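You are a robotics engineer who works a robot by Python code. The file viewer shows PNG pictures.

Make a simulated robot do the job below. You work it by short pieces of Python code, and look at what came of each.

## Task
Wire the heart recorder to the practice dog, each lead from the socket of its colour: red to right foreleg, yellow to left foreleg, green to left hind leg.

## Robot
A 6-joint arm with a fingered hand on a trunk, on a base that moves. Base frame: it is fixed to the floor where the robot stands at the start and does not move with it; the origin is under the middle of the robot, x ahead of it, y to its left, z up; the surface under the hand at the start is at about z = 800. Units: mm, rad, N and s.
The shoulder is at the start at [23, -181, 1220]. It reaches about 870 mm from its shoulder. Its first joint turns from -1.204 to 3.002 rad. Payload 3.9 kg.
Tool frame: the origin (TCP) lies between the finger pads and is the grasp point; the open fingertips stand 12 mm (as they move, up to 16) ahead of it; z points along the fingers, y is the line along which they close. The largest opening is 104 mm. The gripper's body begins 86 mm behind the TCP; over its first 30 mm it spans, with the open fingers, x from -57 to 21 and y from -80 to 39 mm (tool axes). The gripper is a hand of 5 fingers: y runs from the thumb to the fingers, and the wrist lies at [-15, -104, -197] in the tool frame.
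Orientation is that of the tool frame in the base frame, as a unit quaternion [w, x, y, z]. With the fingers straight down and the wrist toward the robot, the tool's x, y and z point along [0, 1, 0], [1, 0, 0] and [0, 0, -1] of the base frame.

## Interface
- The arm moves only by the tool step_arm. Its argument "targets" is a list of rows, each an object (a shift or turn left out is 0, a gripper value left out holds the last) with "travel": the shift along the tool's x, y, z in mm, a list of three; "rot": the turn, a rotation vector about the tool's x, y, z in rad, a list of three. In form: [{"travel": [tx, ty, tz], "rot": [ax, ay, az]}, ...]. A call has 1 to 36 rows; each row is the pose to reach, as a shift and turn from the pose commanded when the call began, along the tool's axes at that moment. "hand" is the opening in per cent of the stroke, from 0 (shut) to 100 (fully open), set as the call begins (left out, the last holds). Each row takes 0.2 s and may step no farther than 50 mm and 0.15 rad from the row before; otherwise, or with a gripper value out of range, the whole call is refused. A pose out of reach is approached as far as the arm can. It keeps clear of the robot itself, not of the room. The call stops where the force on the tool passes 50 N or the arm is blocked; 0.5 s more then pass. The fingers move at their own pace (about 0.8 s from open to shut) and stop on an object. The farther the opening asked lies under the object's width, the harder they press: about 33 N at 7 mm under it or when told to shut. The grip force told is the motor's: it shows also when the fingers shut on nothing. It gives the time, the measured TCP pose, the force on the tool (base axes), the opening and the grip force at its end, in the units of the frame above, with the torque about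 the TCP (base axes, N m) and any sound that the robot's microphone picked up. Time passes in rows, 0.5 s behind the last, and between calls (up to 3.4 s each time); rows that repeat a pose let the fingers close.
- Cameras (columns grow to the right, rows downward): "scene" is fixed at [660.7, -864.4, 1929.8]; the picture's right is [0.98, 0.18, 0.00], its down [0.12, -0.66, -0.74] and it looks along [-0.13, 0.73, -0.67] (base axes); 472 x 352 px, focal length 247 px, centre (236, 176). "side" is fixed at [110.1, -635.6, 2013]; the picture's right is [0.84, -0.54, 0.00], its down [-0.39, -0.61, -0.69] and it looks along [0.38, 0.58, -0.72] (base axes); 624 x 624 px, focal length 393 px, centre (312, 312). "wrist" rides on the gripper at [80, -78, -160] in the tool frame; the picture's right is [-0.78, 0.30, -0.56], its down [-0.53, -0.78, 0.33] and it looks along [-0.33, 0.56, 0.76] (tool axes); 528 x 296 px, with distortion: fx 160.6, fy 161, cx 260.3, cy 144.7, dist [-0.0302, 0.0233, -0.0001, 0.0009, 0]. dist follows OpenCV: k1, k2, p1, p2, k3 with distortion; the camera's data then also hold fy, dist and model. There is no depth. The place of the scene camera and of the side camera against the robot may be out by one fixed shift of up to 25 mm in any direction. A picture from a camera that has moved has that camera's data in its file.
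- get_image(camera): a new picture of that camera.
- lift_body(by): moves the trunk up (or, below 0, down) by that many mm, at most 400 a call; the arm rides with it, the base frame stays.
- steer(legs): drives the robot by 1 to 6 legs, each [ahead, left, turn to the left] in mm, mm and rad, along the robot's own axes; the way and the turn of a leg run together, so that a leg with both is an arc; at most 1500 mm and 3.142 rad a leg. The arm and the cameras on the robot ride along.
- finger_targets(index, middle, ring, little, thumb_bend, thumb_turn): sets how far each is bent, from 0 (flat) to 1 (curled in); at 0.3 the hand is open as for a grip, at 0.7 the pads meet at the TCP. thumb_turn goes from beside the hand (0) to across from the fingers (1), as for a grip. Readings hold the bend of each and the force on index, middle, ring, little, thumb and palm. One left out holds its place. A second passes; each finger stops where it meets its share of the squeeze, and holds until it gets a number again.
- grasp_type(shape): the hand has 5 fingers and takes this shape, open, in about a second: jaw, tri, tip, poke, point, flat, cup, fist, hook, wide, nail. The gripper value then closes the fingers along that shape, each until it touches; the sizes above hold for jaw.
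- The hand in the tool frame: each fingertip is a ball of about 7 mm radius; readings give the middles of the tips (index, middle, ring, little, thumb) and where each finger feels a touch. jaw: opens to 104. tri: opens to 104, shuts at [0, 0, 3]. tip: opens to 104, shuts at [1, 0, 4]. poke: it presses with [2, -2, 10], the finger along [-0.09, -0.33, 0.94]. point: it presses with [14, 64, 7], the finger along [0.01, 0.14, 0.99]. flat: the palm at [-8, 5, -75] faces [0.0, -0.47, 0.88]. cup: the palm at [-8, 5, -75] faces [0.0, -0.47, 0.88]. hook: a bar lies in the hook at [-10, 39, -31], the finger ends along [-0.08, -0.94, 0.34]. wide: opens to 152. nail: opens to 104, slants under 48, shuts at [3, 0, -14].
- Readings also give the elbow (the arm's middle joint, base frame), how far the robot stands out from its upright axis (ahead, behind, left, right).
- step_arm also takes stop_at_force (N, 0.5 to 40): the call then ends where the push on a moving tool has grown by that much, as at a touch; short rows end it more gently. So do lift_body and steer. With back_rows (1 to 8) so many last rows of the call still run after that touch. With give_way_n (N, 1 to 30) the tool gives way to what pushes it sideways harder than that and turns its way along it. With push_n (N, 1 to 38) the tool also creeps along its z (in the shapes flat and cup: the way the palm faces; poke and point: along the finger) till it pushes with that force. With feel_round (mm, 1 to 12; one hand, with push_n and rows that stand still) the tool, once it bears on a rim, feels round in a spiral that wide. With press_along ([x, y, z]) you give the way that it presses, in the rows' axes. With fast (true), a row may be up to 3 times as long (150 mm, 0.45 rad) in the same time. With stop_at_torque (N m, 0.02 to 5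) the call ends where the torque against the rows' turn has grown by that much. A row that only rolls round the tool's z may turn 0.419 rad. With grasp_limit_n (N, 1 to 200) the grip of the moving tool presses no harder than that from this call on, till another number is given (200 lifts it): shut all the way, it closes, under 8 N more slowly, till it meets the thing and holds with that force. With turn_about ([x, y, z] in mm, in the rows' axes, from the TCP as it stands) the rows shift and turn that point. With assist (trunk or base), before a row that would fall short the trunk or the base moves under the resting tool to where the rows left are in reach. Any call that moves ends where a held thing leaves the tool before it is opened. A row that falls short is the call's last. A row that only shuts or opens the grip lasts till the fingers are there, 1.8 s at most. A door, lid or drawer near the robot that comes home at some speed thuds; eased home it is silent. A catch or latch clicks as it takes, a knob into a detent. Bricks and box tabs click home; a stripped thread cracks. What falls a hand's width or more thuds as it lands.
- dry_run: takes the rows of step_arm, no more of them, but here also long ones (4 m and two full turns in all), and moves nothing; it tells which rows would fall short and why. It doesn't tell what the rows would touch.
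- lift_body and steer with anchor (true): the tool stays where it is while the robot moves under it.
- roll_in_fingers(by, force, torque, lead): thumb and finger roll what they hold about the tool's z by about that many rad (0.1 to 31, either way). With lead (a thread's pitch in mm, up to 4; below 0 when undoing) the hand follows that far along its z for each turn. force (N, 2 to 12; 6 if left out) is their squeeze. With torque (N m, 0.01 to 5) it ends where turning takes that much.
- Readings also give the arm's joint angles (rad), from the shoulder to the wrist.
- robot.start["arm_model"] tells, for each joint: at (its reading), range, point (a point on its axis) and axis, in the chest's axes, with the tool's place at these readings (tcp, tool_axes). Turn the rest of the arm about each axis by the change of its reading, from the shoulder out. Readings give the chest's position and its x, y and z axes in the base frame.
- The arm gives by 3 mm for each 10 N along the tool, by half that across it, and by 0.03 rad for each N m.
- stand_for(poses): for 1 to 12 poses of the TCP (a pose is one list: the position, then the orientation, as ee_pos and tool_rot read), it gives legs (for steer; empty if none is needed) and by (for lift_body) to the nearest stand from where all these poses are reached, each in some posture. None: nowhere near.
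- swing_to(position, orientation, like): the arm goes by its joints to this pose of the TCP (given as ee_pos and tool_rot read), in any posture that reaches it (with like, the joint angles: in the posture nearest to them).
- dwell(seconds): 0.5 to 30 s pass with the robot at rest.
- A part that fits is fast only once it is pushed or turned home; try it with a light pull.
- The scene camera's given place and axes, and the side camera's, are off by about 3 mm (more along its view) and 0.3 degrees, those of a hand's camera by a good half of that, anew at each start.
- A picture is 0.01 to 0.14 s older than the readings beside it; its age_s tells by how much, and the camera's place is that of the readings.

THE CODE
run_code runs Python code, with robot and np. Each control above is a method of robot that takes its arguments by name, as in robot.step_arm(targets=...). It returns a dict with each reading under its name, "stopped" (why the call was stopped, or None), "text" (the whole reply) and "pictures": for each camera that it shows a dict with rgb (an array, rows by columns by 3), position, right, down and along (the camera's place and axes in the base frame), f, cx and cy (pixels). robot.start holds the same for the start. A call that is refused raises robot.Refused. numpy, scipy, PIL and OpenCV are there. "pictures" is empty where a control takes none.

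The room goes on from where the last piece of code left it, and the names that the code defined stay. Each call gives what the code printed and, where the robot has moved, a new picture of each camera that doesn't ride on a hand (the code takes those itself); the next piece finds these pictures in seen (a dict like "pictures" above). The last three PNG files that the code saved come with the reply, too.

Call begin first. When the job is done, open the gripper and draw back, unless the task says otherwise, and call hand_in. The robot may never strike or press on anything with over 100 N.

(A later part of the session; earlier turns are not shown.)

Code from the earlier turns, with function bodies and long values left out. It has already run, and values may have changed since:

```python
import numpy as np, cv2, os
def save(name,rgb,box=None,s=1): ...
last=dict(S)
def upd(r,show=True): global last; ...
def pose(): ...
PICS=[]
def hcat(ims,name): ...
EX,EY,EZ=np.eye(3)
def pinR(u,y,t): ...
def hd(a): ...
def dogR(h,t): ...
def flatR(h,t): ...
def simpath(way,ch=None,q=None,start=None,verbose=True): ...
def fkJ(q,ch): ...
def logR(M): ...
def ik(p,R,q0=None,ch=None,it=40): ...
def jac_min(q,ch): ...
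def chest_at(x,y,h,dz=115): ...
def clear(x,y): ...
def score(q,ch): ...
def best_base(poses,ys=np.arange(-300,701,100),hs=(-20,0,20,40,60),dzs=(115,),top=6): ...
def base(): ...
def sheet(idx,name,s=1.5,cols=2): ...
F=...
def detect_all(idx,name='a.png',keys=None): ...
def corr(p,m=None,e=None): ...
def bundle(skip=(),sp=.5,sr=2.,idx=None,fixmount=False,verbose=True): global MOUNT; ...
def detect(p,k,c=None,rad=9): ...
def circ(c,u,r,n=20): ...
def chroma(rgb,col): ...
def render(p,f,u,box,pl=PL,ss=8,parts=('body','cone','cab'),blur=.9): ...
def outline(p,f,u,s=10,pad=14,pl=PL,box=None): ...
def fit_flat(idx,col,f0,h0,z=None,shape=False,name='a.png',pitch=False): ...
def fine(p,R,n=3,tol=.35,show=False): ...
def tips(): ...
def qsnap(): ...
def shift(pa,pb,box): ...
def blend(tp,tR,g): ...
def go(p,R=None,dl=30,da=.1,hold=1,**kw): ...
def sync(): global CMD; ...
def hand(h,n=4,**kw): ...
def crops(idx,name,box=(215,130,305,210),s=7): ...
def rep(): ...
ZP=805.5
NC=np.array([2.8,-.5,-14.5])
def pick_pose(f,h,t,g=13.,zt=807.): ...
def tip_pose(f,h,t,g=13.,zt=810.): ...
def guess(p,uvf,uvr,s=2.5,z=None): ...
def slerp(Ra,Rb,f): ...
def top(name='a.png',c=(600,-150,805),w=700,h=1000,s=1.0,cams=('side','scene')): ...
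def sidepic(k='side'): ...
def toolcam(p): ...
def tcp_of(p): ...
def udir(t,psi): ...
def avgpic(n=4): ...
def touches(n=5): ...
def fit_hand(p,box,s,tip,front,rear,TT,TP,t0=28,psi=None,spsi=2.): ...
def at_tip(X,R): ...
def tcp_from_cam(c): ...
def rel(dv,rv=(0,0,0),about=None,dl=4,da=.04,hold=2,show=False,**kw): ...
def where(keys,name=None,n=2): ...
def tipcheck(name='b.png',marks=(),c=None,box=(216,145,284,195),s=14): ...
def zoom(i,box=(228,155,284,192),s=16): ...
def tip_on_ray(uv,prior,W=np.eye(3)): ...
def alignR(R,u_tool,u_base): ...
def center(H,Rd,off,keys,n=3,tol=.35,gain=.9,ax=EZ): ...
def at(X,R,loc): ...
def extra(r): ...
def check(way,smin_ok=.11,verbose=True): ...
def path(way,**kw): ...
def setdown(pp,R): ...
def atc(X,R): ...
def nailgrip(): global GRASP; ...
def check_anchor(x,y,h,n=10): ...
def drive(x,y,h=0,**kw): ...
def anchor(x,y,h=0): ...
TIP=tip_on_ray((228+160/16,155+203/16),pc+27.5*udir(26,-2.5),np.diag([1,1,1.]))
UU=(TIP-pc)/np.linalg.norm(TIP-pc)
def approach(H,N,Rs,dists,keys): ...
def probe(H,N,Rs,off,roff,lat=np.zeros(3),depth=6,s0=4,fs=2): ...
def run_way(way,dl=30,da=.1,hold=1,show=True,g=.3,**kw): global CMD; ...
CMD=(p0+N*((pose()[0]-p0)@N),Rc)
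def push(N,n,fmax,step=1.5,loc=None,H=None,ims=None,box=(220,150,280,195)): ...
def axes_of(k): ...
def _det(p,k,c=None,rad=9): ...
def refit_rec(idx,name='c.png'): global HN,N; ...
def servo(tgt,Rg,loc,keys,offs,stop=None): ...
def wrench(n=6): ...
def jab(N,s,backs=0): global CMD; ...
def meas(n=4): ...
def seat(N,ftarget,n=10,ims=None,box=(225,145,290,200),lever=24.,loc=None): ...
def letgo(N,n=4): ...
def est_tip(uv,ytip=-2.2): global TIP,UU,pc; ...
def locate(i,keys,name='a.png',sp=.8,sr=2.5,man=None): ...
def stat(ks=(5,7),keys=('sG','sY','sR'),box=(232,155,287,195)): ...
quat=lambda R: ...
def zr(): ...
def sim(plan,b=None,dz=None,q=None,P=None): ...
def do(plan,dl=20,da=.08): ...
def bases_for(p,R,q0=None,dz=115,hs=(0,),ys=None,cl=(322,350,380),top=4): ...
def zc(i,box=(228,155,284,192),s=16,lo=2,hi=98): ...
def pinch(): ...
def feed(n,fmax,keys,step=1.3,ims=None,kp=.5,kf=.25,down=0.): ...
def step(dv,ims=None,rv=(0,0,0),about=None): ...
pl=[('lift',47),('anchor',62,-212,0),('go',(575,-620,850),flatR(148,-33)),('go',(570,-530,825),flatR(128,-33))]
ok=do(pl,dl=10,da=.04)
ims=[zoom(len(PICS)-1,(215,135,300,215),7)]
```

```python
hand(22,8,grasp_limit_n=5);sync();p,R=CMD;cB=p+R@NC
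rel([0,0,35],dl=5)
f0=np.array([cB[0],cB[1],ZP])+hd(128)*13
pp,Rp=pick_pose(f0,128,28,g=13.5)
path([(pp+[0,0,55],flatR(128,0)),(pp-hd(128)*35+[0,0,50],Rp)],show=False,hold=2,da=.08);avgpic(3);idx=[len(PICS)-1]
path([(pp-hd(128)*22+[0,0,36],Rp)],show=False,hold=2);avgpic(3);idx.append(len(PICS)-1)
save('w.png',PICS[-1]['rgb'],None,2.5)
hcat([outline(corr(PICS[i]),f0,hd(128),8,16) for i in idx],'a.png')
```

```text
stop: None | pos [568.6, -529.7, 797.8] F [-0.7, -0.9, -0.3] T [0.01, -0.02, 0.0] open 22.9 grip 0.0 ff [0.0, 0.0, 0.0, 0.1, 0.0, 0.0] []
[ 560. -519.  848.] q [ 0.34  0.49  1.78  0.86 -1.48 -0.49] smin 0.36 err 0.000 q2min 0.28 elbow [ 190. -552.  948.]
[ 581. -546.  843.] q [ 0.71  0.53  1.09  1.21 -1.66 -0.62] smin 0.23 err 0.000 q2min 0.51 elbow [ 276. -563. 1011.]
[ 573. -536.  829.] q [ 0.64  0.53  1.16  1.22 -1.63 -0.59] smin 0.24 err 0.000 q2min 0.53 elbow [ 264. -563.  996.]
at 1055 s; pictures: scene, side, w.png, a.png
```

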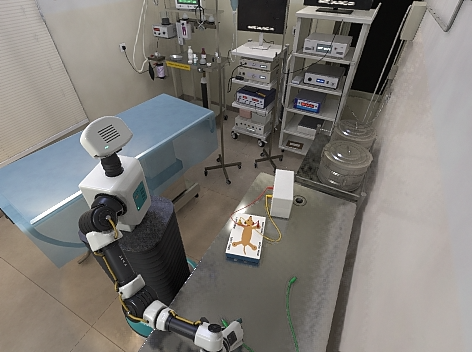

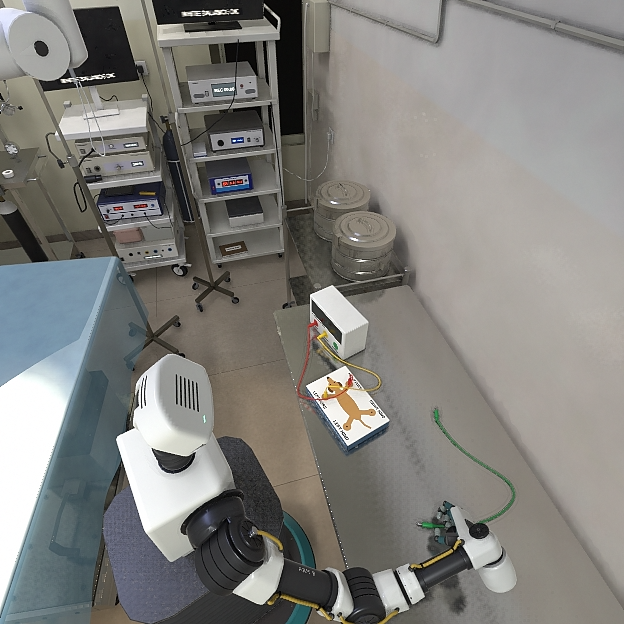

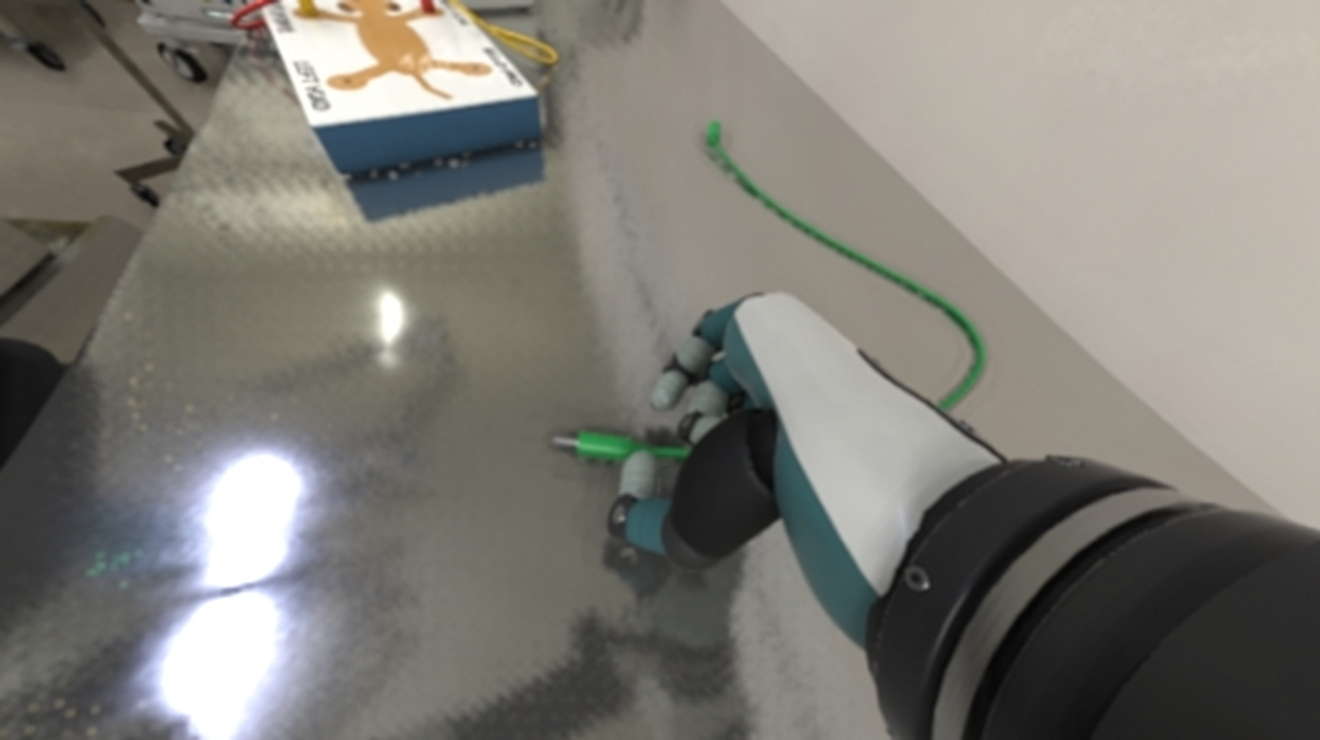

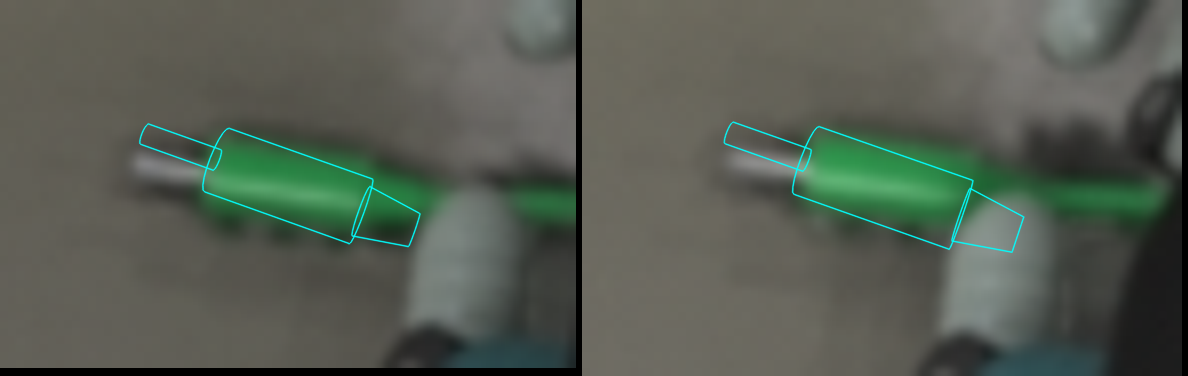

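```python
f,h,u=fit_flat(idx[:1],'g',f0,140,z=ZP,name='b.png')
pp,Rp=pick_pose(f,h,28,g=13.5)
path([(pp-hd(h)*28+[0,0,38],Rp)],show=False,hold=2);avgpic(3)
f,h,u=fit_flat([idx[0],len(PICS)-1],'g',f,h,z=ZP,name='b.png')
pp,Rp=pick_pose(f,h,28,g=13.5);assert check([(pp+[0,0,30],Rp),(pp+[0,0,-3],Rp)])
setdown(pp,Rp);zr();avgpic(2);zoom(len(PICS)-1,(215,135,300,215),8).save('c.png')
if pose()[0][2]<795.6: ok=nailgrip();print(ok)
```

```text
plug [ 551.61 -513.56  805.5   140.58    5.9    27.5     0.  ] rms 0.109
[ 581. -537.  831.] q [ 0.86  0.45  0.83  1.1  -1.78 -0.89] smin 0.15 err 0.000 q2min 0.45 elbow [ 317. -542. 1034.]
plug [ 550.34 -513.9   805.5   141.49    5.9    27.5     0.  ] rms 0.173
[ 558. -519.  823.] q [ 0.71  0.46  1.06  1.17 -1.79 -0.79] smin 0.19 err 0.000 q2min 0.46 elbow [ 284. -544. 1003.]
[ 558. -519.  790.] q [ 0.73  0.43  0.93  1.13 -1.73 -0.89] smin 0.18 err 0.000 q2min 0.43 elbow [ 292. -535. 1005.]
[ 558. -519.  823.] q [ 0.71  0.46  1.06  1.17 -1.79 -0.79] smin 0.19 err 0.000 q2min 0.46 elbow [ 284. -544. 1003.]
off [ 0.58 -0.58 15.02]
   z 795.0 Fz [0.1, -0.14, 1.35] ff [0.1, 0.1, 0.0, 0.0, 1.6, 0.0] tips [[1.6, 19.2, -14.4], [1.5, -18.9, -15.1]] tipz [808.5 809. ] touch [([-1.7, -21.9, -6.6], 800.0)]
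   z 795.0 793.5 cmd [ 557.9 -519.3  794.7] [0.1, -0.14, 1.35] [0.1, 0.1, 0.0, 0.0, 1.6, 0.0]
   z 794.5 Fz [0.17, -0.11, 2.92] ff [5.4, 0.0, 0.0, 0.0, 7.1, 0.0] tips [[3.7, 8.4, -13.9], [2.6, -13.5, -15.5]] tipz [808.5 809.4] touch [([2.6, 5.4, -13.3], 807.5), ([2.2, -8.7, -12.9], 806.9)]
   z 798.8 Fz [0.12, 0.02, -0.1] ff [3.1, 0.1, 0.0, 0.0, 3.1, 0.1] tips [[3.7, 9.9, -13.2], [2.6, -13.5, -15.5]] tipz [812.2 813.7] touch [([3.6, 4.2, -13.7], 812.6), ([2.0, -6.7, -13.2], 811.4)]
stop: None | pos [558.1, -520.2, 798.7] F [0.5, 0.0, 0.6] T [0.04, -0.02, 0.01] open 7.2 grip 3.3 ff [3.9, 0.0, 0.0, 0.1, 3.8, 0.1] []
stop: None | pos [558.2, -520.1, 798.7] F [0.7, 0.6, -0.4] T [-0.02, 0.01, -0.01] open 6.4 grip 5.6 ff [5.2, 0.0, 0.0, 0.1, 5.1, 0.0] []
stop: None | pos [558.2, -520.2, 798.7] F [0.7, -0.8, -0.2] T [-0.01, -0.01, 0.0] open 5.6 grip 9.0 ff [7.7, 0.1, 0.0, 0.0, 7.6, 0.1] []
   z 798.7 Fz [-0.17, -0.06, -0.43] ff [7.7, 0.1, 0.0, 0.0, 7.6, 0.1] tips [[4.2, 9.1, -12.8], [3.1, -12.6, -14.9]] tipz [812.  813.3] touch [([2.6, 3.9, -13.1], 811.5), ([3.0, -8.0, -14.0], 812.5)]
True
at 1073 s; pictures: scene, side, b.png, c.png, a.png
```

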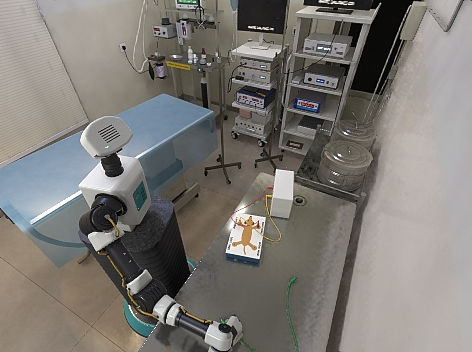

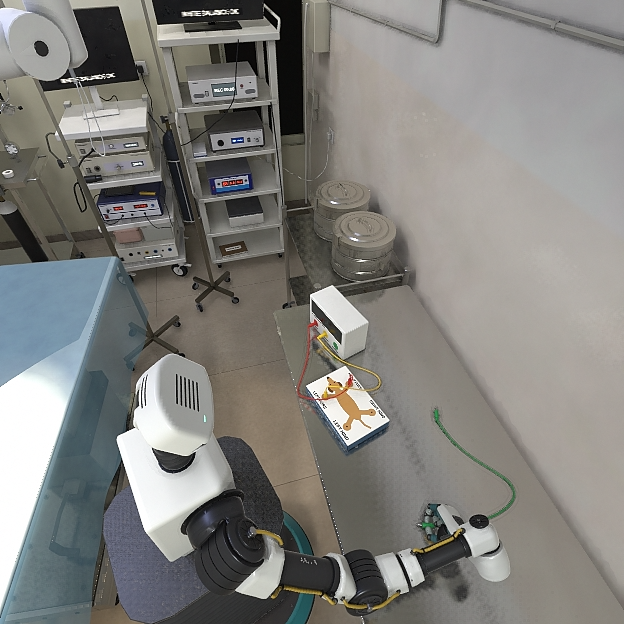

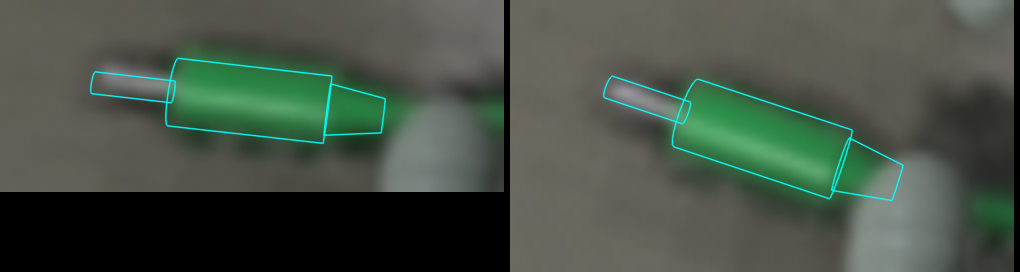

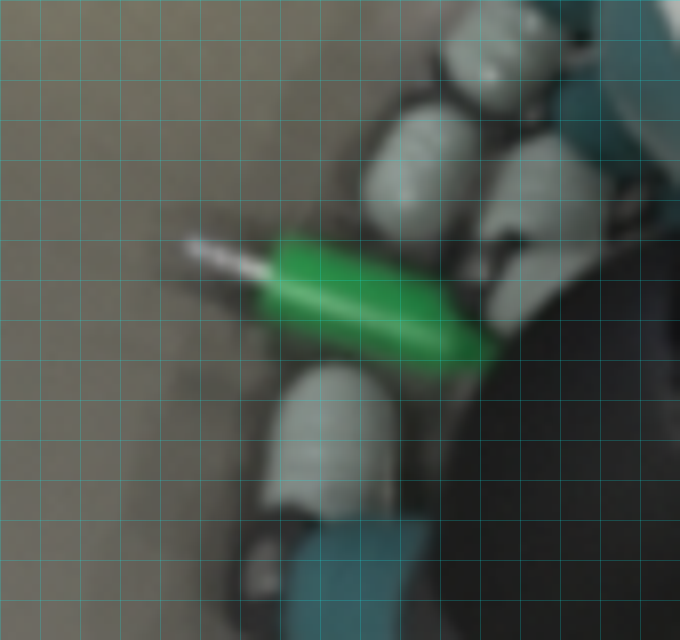

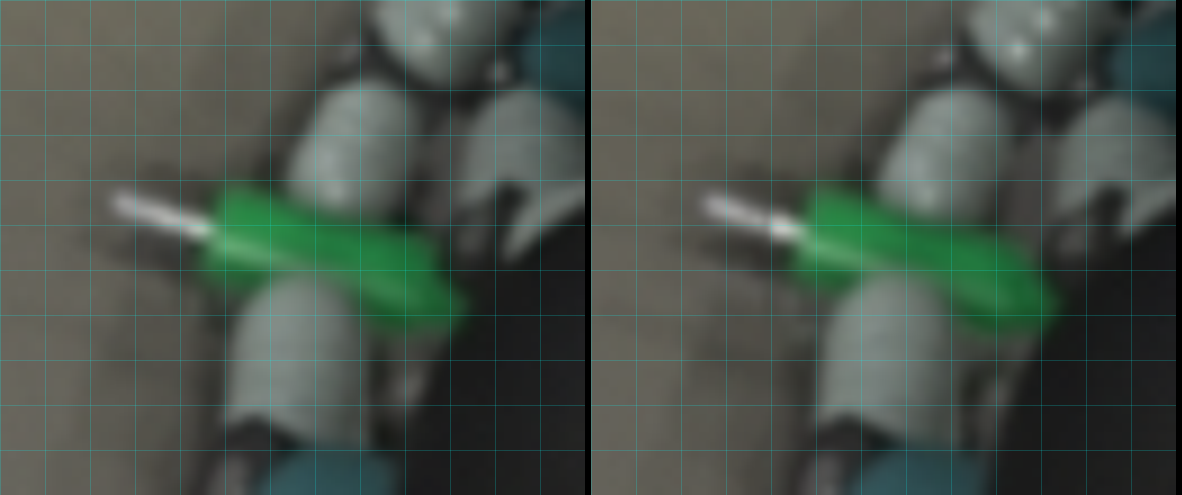

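```python
rel([0,0,24],dl=4,hold=2);avgpic(4);zc(len(PICS)-1).save('a.png')
H=F['LH'];N=-EZ.copy()
Rd=dogR(-8,28);q0=np.array([-.26,.3,0,1.95,1.05,-.62,-2.1])
o=bases_for(H+np.array([13,0,20]),Rd,q0=q0,ys=np.arange(-40,141,20),top=6)
R0=flatR(141,28)
pl=[('go',(550,-490,880),flatR(141,20)),('lift',115),('go',(545,-420,970),slerp(R0,Rd,.35)),('ride',85,-100,0),('go',(545,-330,960),slerp(R0,Rd,.7)),('anchor',95,-20,0),('go',(535,-240,940),Rd),('anchor',104,45,0),('go',(548,-173,900),Rd),('go',(550,-173,860),Rd)]
sim(pl);
```

```text
0.7 (91, 60, 0, [-0.22, 0.32, 1.86, 1.11, -0.64, -2.14], np.float64(0.24))
   0.68 (146, 40, 0, [-0.39, 0.29, 2.01, 1.06, -0.6, -2.13], np.float64(0.24))
   0.64 (123, 60, 0, [-0.32, 0.35, 1.94, 1.12, -0.59, -2.13], np.float64(0.23))
   0.61 (116, 40, 0, [-0.3, 0.26, 1.94, 1.04, -0.64, -2.13], np.float64(0.25))
   0.6 (98, 80, 0, [-0.25, 0.4, 1.86, 1.19, -0.6, -2.15], np.float64(0.22))
   0.56 (152, 60, 0, [-0.42, 0.38, 2.01, 1.14, -0.54, -2.14], np.float64(0.21))
go [ 550. -490.  880.] base [  58. -214.] 0 q [ 0.57  0.48  1.52  1.2  -1.79 -0.55] smin 0.24 err 0.000 q2 0.46 clear [328. 458.] elbow [ 249. -553.  981.]
lift [ 550. -490.  995.] base [  58. -214.] 0 q [ 0.57  0.46  1.45  1.16 -1.79 -0.58] smin 0.33 err 0.000 q2 0.46 clear [328. 458.] elbow [ 250. -545. 1102.]
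go [ 545. -420.  970.] base [  58. -214.] 0 q [ 0.33  0.29  1.83  0.9  -1.62 -0.82] smin 0.34 err 0.000 q2 0.29 clear [328. 458.] elbow [ 196. -493. 1046.]
ride [ 573. -303.  970.] base [  85. -100.] 0 q [ 0.33  0.29  1.83  0.9  -1.62 -0.82] smin 0.39 err 0.000 q2 0.29 clear [337. 436.] elbow [ 224. -378. 1046.]
go [ 545. -330.  960.] base [  85. -100.] 0 q [-0.04  0.4   2.12  0.84 -1.16 -1.23] smin 0.30 err 0.000 q2 0.30 clear [337. 436.] elbow [ 111. -414. 1032.]
anchor [ 545. -330.  960.] base [ 95. -20.] 0 q [-0.15  0.81  2.05  1.16 -0.86 -1.22] smin 0.26 err 0.000 q2 0.44 clear [352. 412.] elbow [  99. -444. 1107.]
go [ 535. -240.  940.] base [ 95. -20.] 0 q [-0.3   0.35  2.15  0.88 -0.72 -1.82] smin 0.26 err 0.000 q2 0.35 clear [352. 412.] elbow [  40. -318. 1031.]
anchor [ 535. -240.  940.] base [104.  45.] 0 q [-0.39  0.69  2.1   1.13 -0.47 -1.8 ] smin 0.19 err 0.000 q2 0.38 clear [363. 393.] elbow [  44. -351. 1091.]
go [ 548. -173.  900.] base [104.  45.] 0 q [-0.28  0.3   2.03  0.96 -0.69 -1.98] smin 0.21 err 0.000 q2 0.30 clear [363. 393.] elbow [  53. -237. 1025.]
go [ 550. -173.  860.] base [104.  45.] 0 q [-0.26  0.27  1.9   1.06 -0.64 -2.14] smin 0.25 err 0.000 q2 0.27 clear [363. 393.] elbow [  60. -229. 1021.]
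at 1074 s; pictures: scene, side, a.png
```

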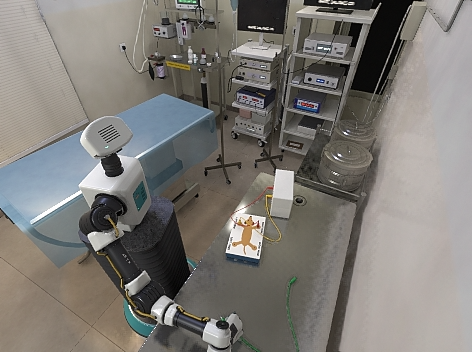

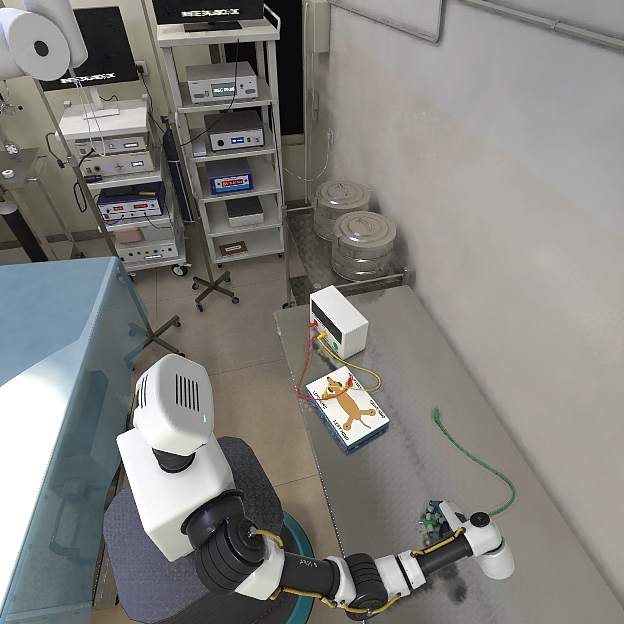

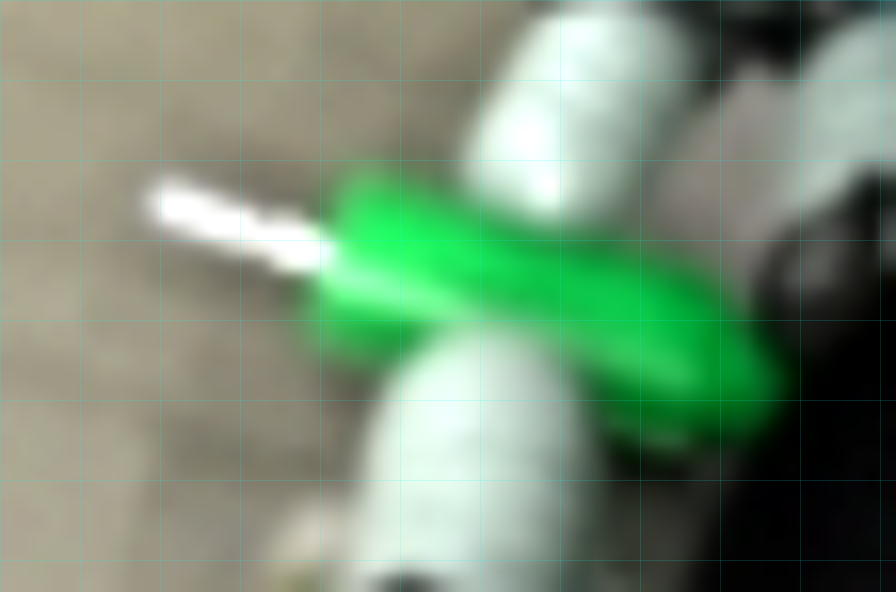

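```python
est_tip((228+147/16,155+197/16))
pl[7]=('anchor',104,50,0)
ok=do(pl[:-1],dl=15,da=.06)
a,B,c=where(['LH','RH','sG'],'b.png',n=4);zc(len(PICS)-1).save('a.png');save('w.png',PICS[-1]['rgb'],None,2.5);rep()
```

```text
pinch [  3.4  -1.6 -13.3] tip [26.72 -2.2   1.74] len 27.7 t 32.7 psi -1.2 [[3.1, 3.9, -13.0], [3.3, -7.0, -12.7]] [[4.2, 9.1, -12.8], [3.1, -12.6, -14.9]]
[ 550. -490.  880.] q [ 0.56  0.5   1.53  1.21 -1.79 -0.55] smin 0.26 err 0.000 q2min 0.48 elbow [ 249. -553.  981.]
   -> [ 549. -490.  878.] open 5.5 F [0.0, -0.4, 0.7] []
stop: None | pos [548.0, -490.0, 991.9] F [-0.4, 0.2, 0.4] T [0.0, 0.01, -0.02] open 5.2 grip 8.2 ff [7.0, 0.0, 0.0, 0.1, 7.1, 0.1] []
   -> [ 548. -490.  992.] open 5.2 F [-0.4, 0.2, 0.4] []
[ 545. -420.  970.] q [ 0.32  0.3   1.83  0.91 -1.61 -0.82] smin 0.35 err 0.000 q2min 0.30 elbow [ 195. -493. 1046.]
   -> [ 546. -420.  971.] open 5.2 F [0.2, -0.1, -0.4] []
stop: None | pos [573.9, -306.4, 971.2] F [-0.6, -0.1, 0.1] T [-0.02, 0.01, 0.0] open 5.2 grip 8.4 ff [7.1, 0.0, 0.0, 0.0, 6.9, 0.0] []
base [  86.2   -101.6     -0.003] []
   -> [ 574. -306.  971.] open 5.2 F [-0.6, -0.1, 0.1] []
[ 545. -330.  960.] q [-0.04  0.41  2.11  0.85 -1.16 -1.23] smin 0.30 err 0.000 q2min 0.31 elbow [ 110. -412. 1032.]
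   -> [ 545. -329.  960.] open 5.2 F [-0.4, -0.6, 1.0] []
anchor q [-0.15  0.8   2.04  1.16 -0.87 -1.23] smin 0.26 err 0.000 q2min 0.43 clear [352. 412.]
stop: None | pos [543.9, -331.0, 958.3] F [0.1, 0.3, -0.5] T [0.0, 0.01, 0.01] open 5.2 grip 7.5 ff [7.8, 0.1, 0.1, 0.0, 7.4, 0.1] []
base [ 92.1   -16.3    -0.007] []
   -> [ 544. -331.  958.] open 5.2 F [0.1, 0.3, -0.5] []
[ 535. -240.  940.] q [-0.29  0.36  2.14  0.9  -0.73 -1.83] smin 0.27 err 0.000 q2min 0.36 elbow [  40. -315. 1031.]
   -> [ 536. -239.  940.] open 5.3 F [-0.4, -0.3, -0.3] []
anchor q [-0.39  0.71  2.09  1.17 -0.46 -1.82] smin 0.19 err 0.000 q2min 0.38 clear [365. 391.]
stop: None | pos [536.2, -240.0, 938.4] F [1.2, -0.1, -0.7] T [0.05, 0.0, -0.04] open 6.0 grip 7.9 ff [7.5, 0.0, 0.0, 0.0, 8.0, 0.0] []
base [102.2    49.6    -0.004] []
   -> [ 536. -240.  938.] open 6.0 F [1.2, -0.1, -0.7] []
[ 548. -173.  900.] q [-0.28  0.32  2.02  0.98 -0.68 -1.99] smin 0.22 err 0.000 q2min 0.32 elbow [  54. -236. 1027.]
   -> [ 549. -173.  900.] open 6.0 F [-0.7, 0.1, 0.5] []
pose corr [-0.4  0.1 -0.8 -2.4  3.8  4. ] res {'LH': [-0.8, -0.5], 'RH': [-0.1, 0.6], 'sG': [2.0, 0.2]}
   z 899.5 Fz [-0.7, 0.1, 0.5] ff [7.5, 0.0, 0.1, 0.0, 7.9, 0.0] tips [[4.5, 9.5, -12.8], [2.8, -12.4, -14.9]] tipz [901.5 904. ] touch [([3.5, 4.0, -12.0], 902.0), ([2.9, -6.6, -13.2], 903.1)]
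at 1096 s; pictures: scene, side, b.png, a.png, w.png
```

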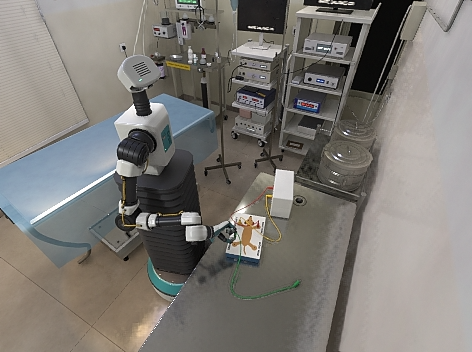

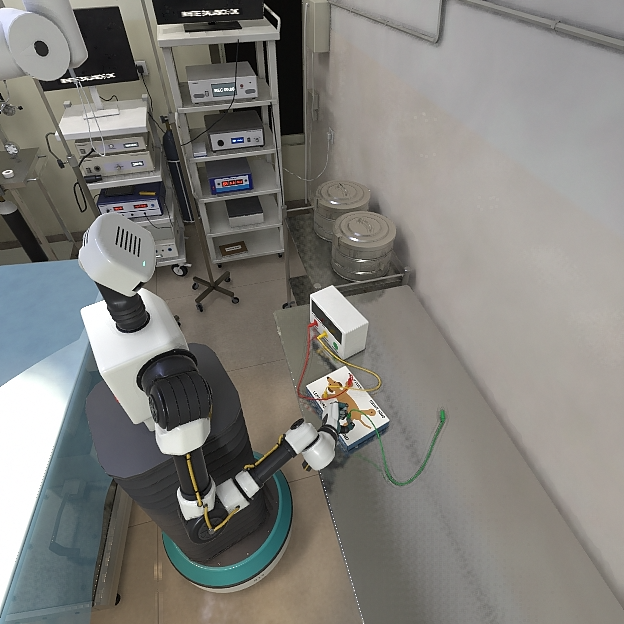

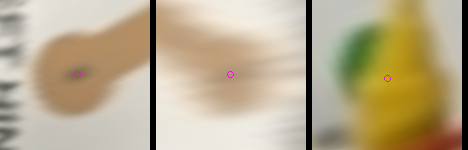

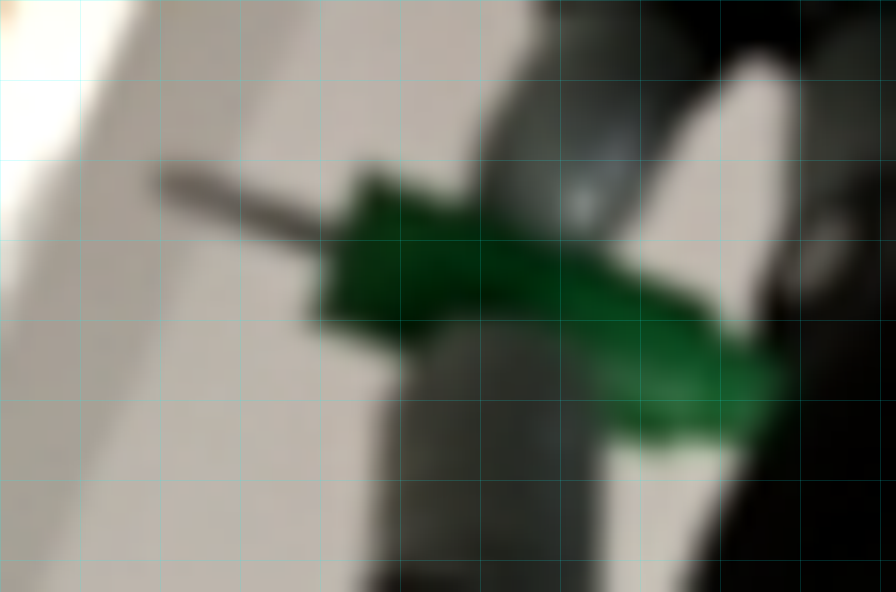

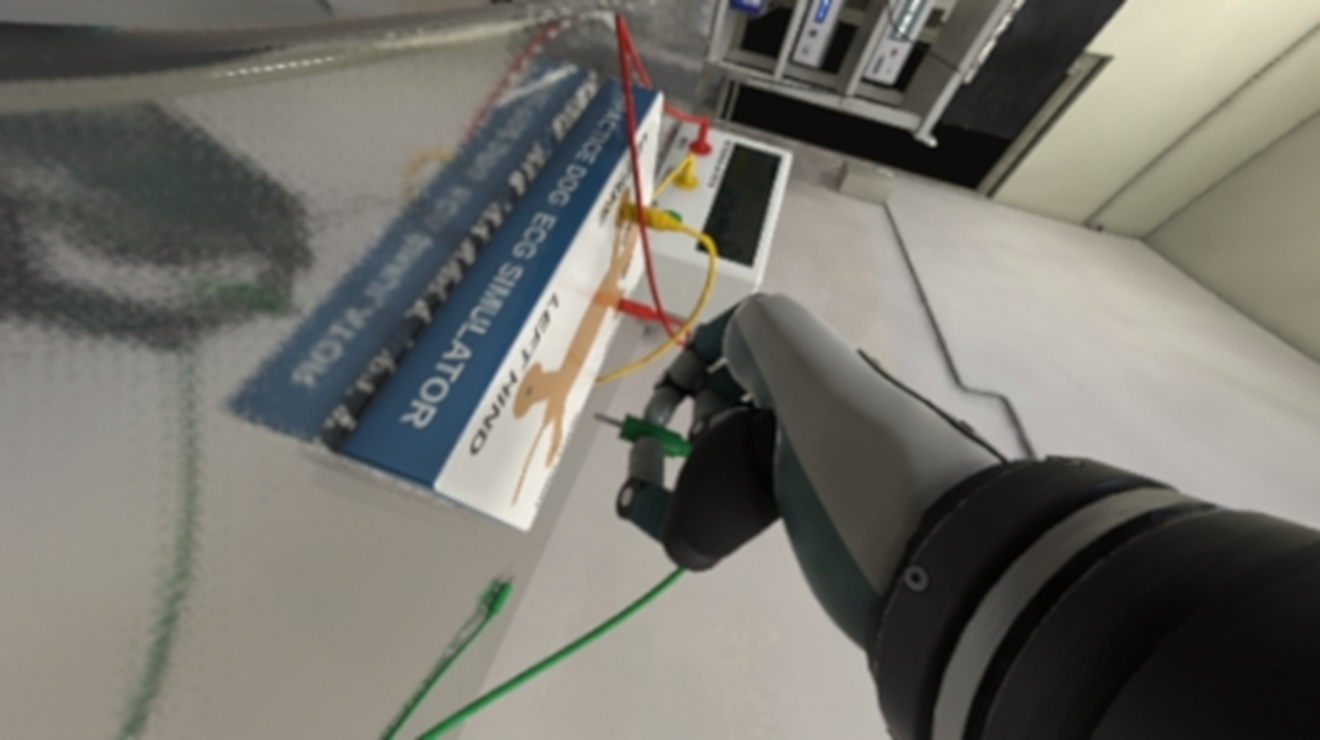

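```python
est_tip((228+148/16,155+174/16),ytip=-1.3)
Rs=alignR(dogR(-8,28),UU,N)
off,roff,c=approach(H,N,Rs,[30,23,17,11],['LH'])
avgpic(4);zc(len(PICS)-1).save('a.png');tipcheck('b.png',[H],c);print(meas(2))
```

```text
pinch [  3.2  -1.5 -13.1] tip [27.84 -1.3   0.25] len 28.0 t 28.5 psi 0.5 [[3.1, 3.8, -12.1], [2.8, -7.0, -13.1]] [[4.5, 9.5, -12.8], [2.8, -12.4, -14.9]]
pose corr [-1.   0.6 -0.3 -1.  -1.7 -0.2] res {'LH': [-0.3, 0.2]}
  s 30 tip-hole [-1.87 -1.15 30.37] off [-1.87 -1.15  0.37] rot [-0.003  0.004 -0.003]
pose corr [-0.9 -0.2 -0.2  0.3 -1.5  0.2] res {'LH': [-0.3, -0.1]}
  s 23 tip-hole [ 0.44  0.68 22.04] off [-1.44 -0.47 -0.59] rot [-0.002  0.004  0.   ]
pose corr [ 0.1  0.5 -0.  -0.9  0.1 -0.2] res {'LH': [0.0, 0.2]}
  s 17 tip-hole [ 0.75  0.35 16.6 ] off [-0.91 -0.46 -0.51] rot [ 0.    -0.006 -0.002]
pose corr [ 0.2  0.2  0.  -0.3  0.3 -0.1] res {'LH': [0.1, 0.1]}
  s 11 tip-hole [ 0.44  0.79 10.48] off [-0.96  0.1  -0.76] rot [ 0.001 -0.005 -0.001]
(array([-0.14 , -0.345, -0.38 ]), array([ 33.08 ,  -5.051, -14.772]), [])
at 1102 s; pictures: scene, side, a.png, b.png
```

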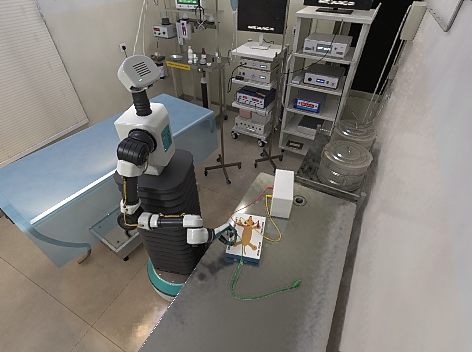

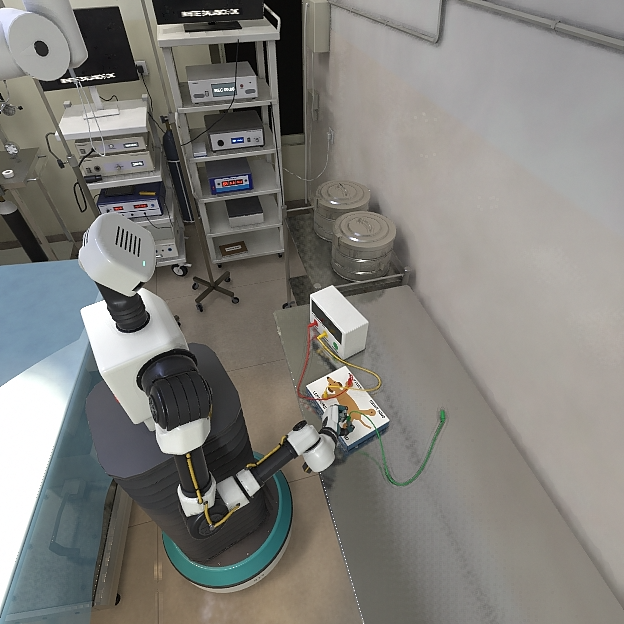

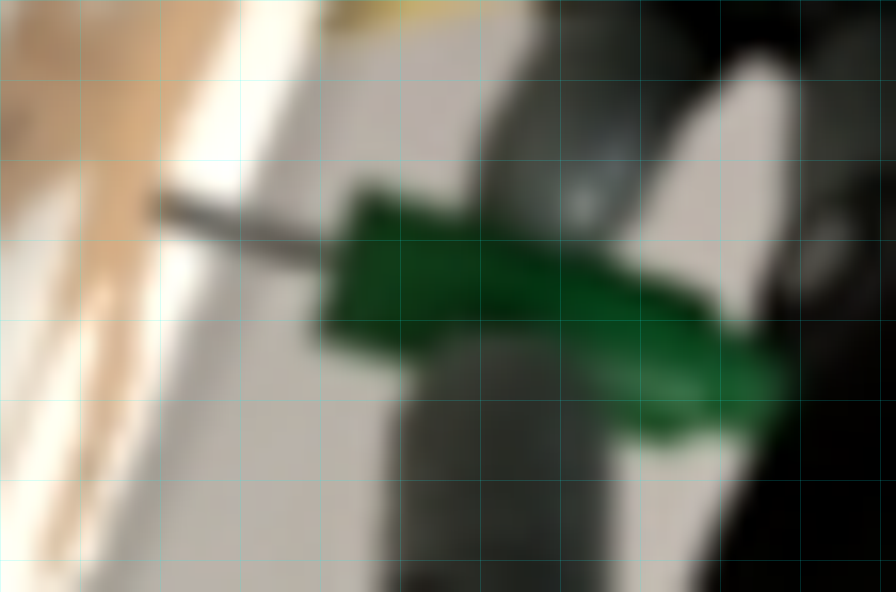

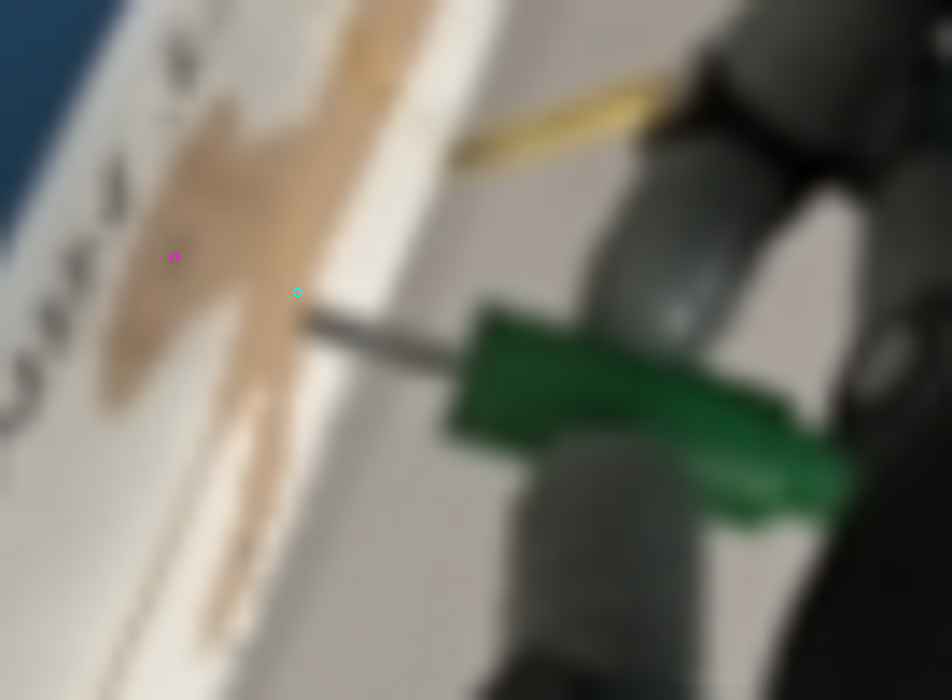

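```python
est_tip((228+148/16,155+201/16),ytip=-2.4)
Rs=alignR(dogR(-8,28),UU,N)
off,roff,c=approach(H,N,Rs,[14,10,7],['LH'])
avgpic(4);zc(len(PICS)-1).save('a.png');tipcheck('b.png',[H],c)
```

```text
pinch [  2.7  -2.  -13.1] tip [26.5 -2.4  1.8] len 28.1 t 32.0 psi -0.9 [[2.1, 3.9, -11.0], [2.3, -8.1, -13.1]] [[4.2, 9.1, -13.8], [2.4, -12.6, -15.6]]
pose corr [-0.2 -0.8  0.   1.2 -0.3  0.3] res {'LH': [-0.1, -0.3]}
  s 14 tip-hole [-1.04  0.28 13.41] off [-1.04  0.28 -0.59] rot [-0.002  0.005 -0.003]
pose corr [ 1.2 -0.8  0.3  1.3  1.9  0. ] res {'LH': [0.4, -0.3]}
  s 10 tip-hole [0.49 1.59 9.84] off [-0.56  1.86 -0.75] rot [ 0.003 -0.006  0.002]
pose corr [ 0.2 -1.3  0.2  1.8  0.5  0.2] res {'LH': [0.1, -0.4]}
  s 7 tip-hole [-1.85  0.67  7.93] off [-2.64  1.74  0.26] rot [0.002 0.002 0.   ]
at 1106 s; pictures: scene, side, a.png, b.png
```

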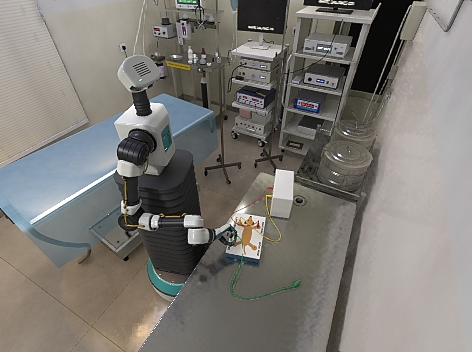

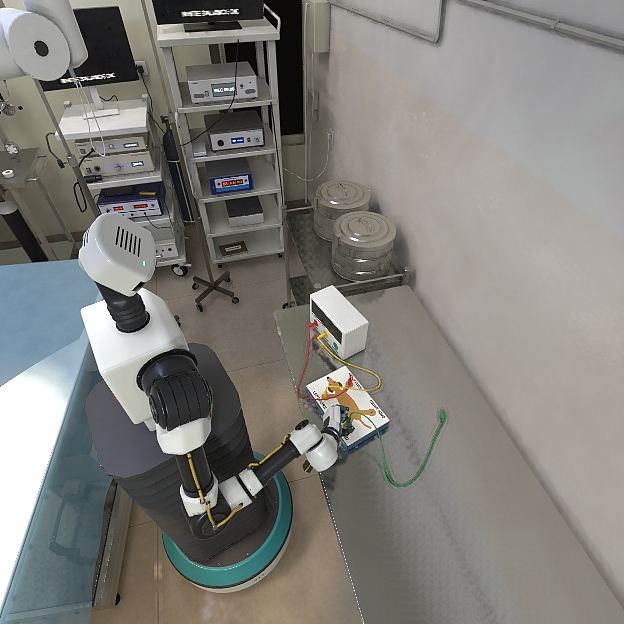

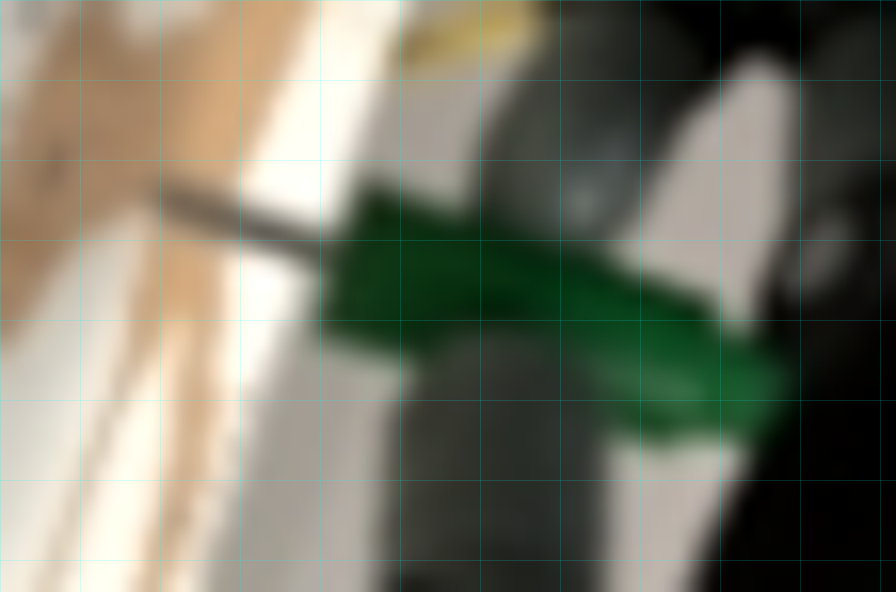

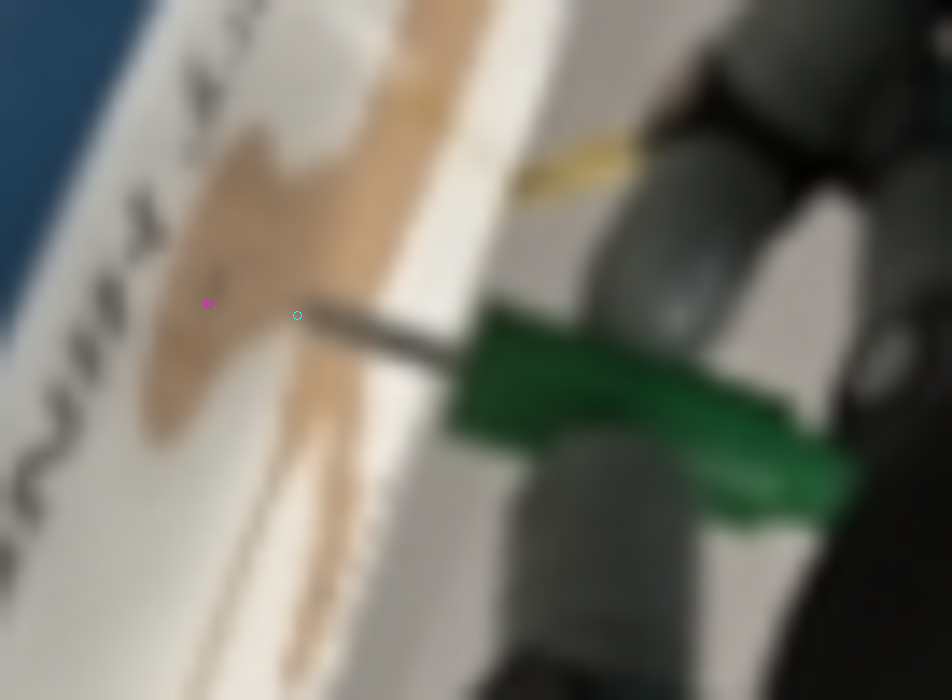

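```python
est_tip((228+148/16,155+191/16),ytip=-2.0)
losd=np.array([.96,.28,0])
rel(losd*.7+[0,0,-3],dl=2);P0=CMD[0].copy()
r=go(P0+[0,0,-11],CMD[1],dl=.6,hold=0,g=0,stop_at_force=2,show=False);print(r['stopped'])
Fm,M,ex=meas(3);avgpic(3);a,B=pose();a2,B2=tcp_of(PICS[-1]);print('tip-hole',((a+B@TIP+a2+B2@TIP)/2-H).round(1),Fm.round(1),M.round(0),last['finger forces'][::4])
zc(len(PICS)-1).save('a.png')
```

```text
pinch [  2.5  -1.7 -13. ] tip [27.01 -2.    1.2 ] len 28.4 t 30.1 psi -0.6 [[2.3, 4.1, -11.2], [1.8, -7.3, -13.0]] [[3.8, 8.9, -13.4], [2.4, -12.6, -15.6]]
stopped in row 12: the force on the tool changed by as much as was asked; the commanded pose now lies on the row's line, as far along as the tool got
tip-hole [ 0.1 -0.  -0.2] [ 0.1 -0.2  1.8] [ -6. -14.   8.] [7.1, 7.6]
at 1113 s; pictures: scene, side, a.png
```

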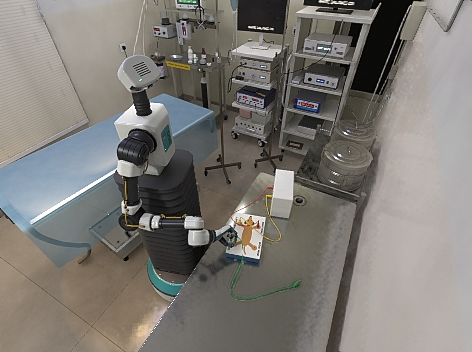

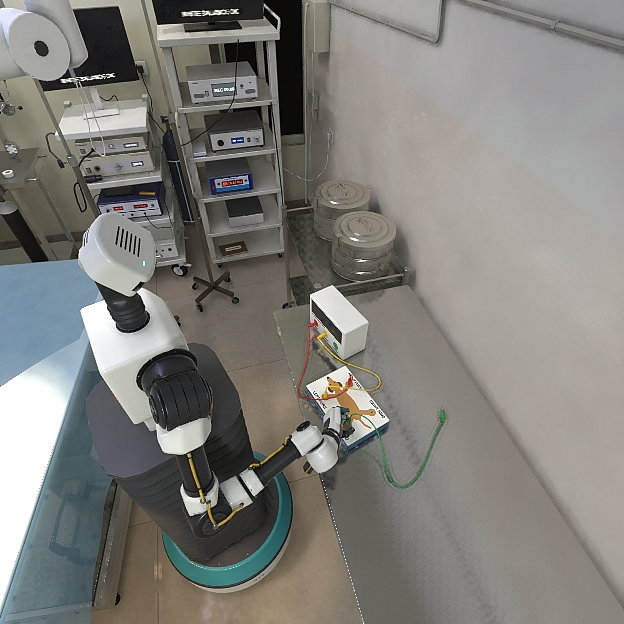

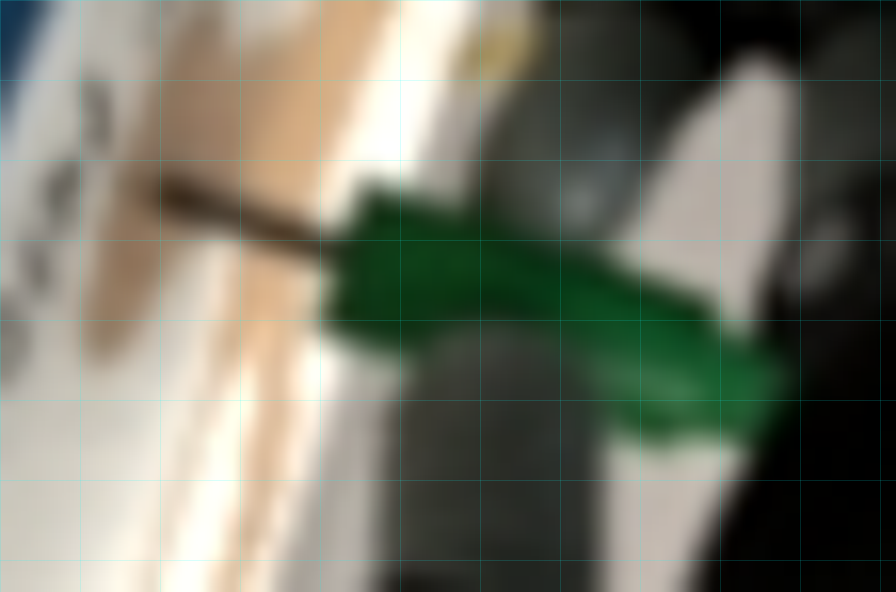

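```python
Z0=CMD[0][2]
def poke(lat,P0,Z0):
    rel([0,0,(Z0+3.0)-CMD[0][2]],dl=1.5,hold=1)
    P=np.array([P0[0],P0[1],Z0+2.5])+lat;go(P,CMD[1],dl=2,hold=2,g=0,show=False)
    r=go(P+[0,0,-8],CMD[1],dl=.6,hold=0,g=0,stop_at_force=2,show=False)
    Fm,M,ex=meas(2);avgpic(2);a,B=pose();a2,B2=tcp_of(PICS[-1]);e=(a+B@TIP+a2+B2@TIP)/2-H
    print(lat.round(1),(r['stopped'] or '')[:18],'tip-hole',e.round(1),Fm.round(1),M.round(0),last['finger forces'][::4]);return -e[2]
ims=[]
for s_ in (1.8,-1.8,3.5,-3.5):
    dep=poke(losd*s_,P0,Z0);ims.append(zc(len(PICS)-1,(230,158,265,182),10))
    if dep>1.7:break
hcat(ims,'a.png')
```

```text
[1.7 0.5 0. ] stopped in row 11: tip-hole [ 1.3 -0.1 -1.8] [0.4 0.1 1.2] [22. -7. -3.] [7.2, 7.3]
at 1118 s; pictures: scene, side, a.png
```

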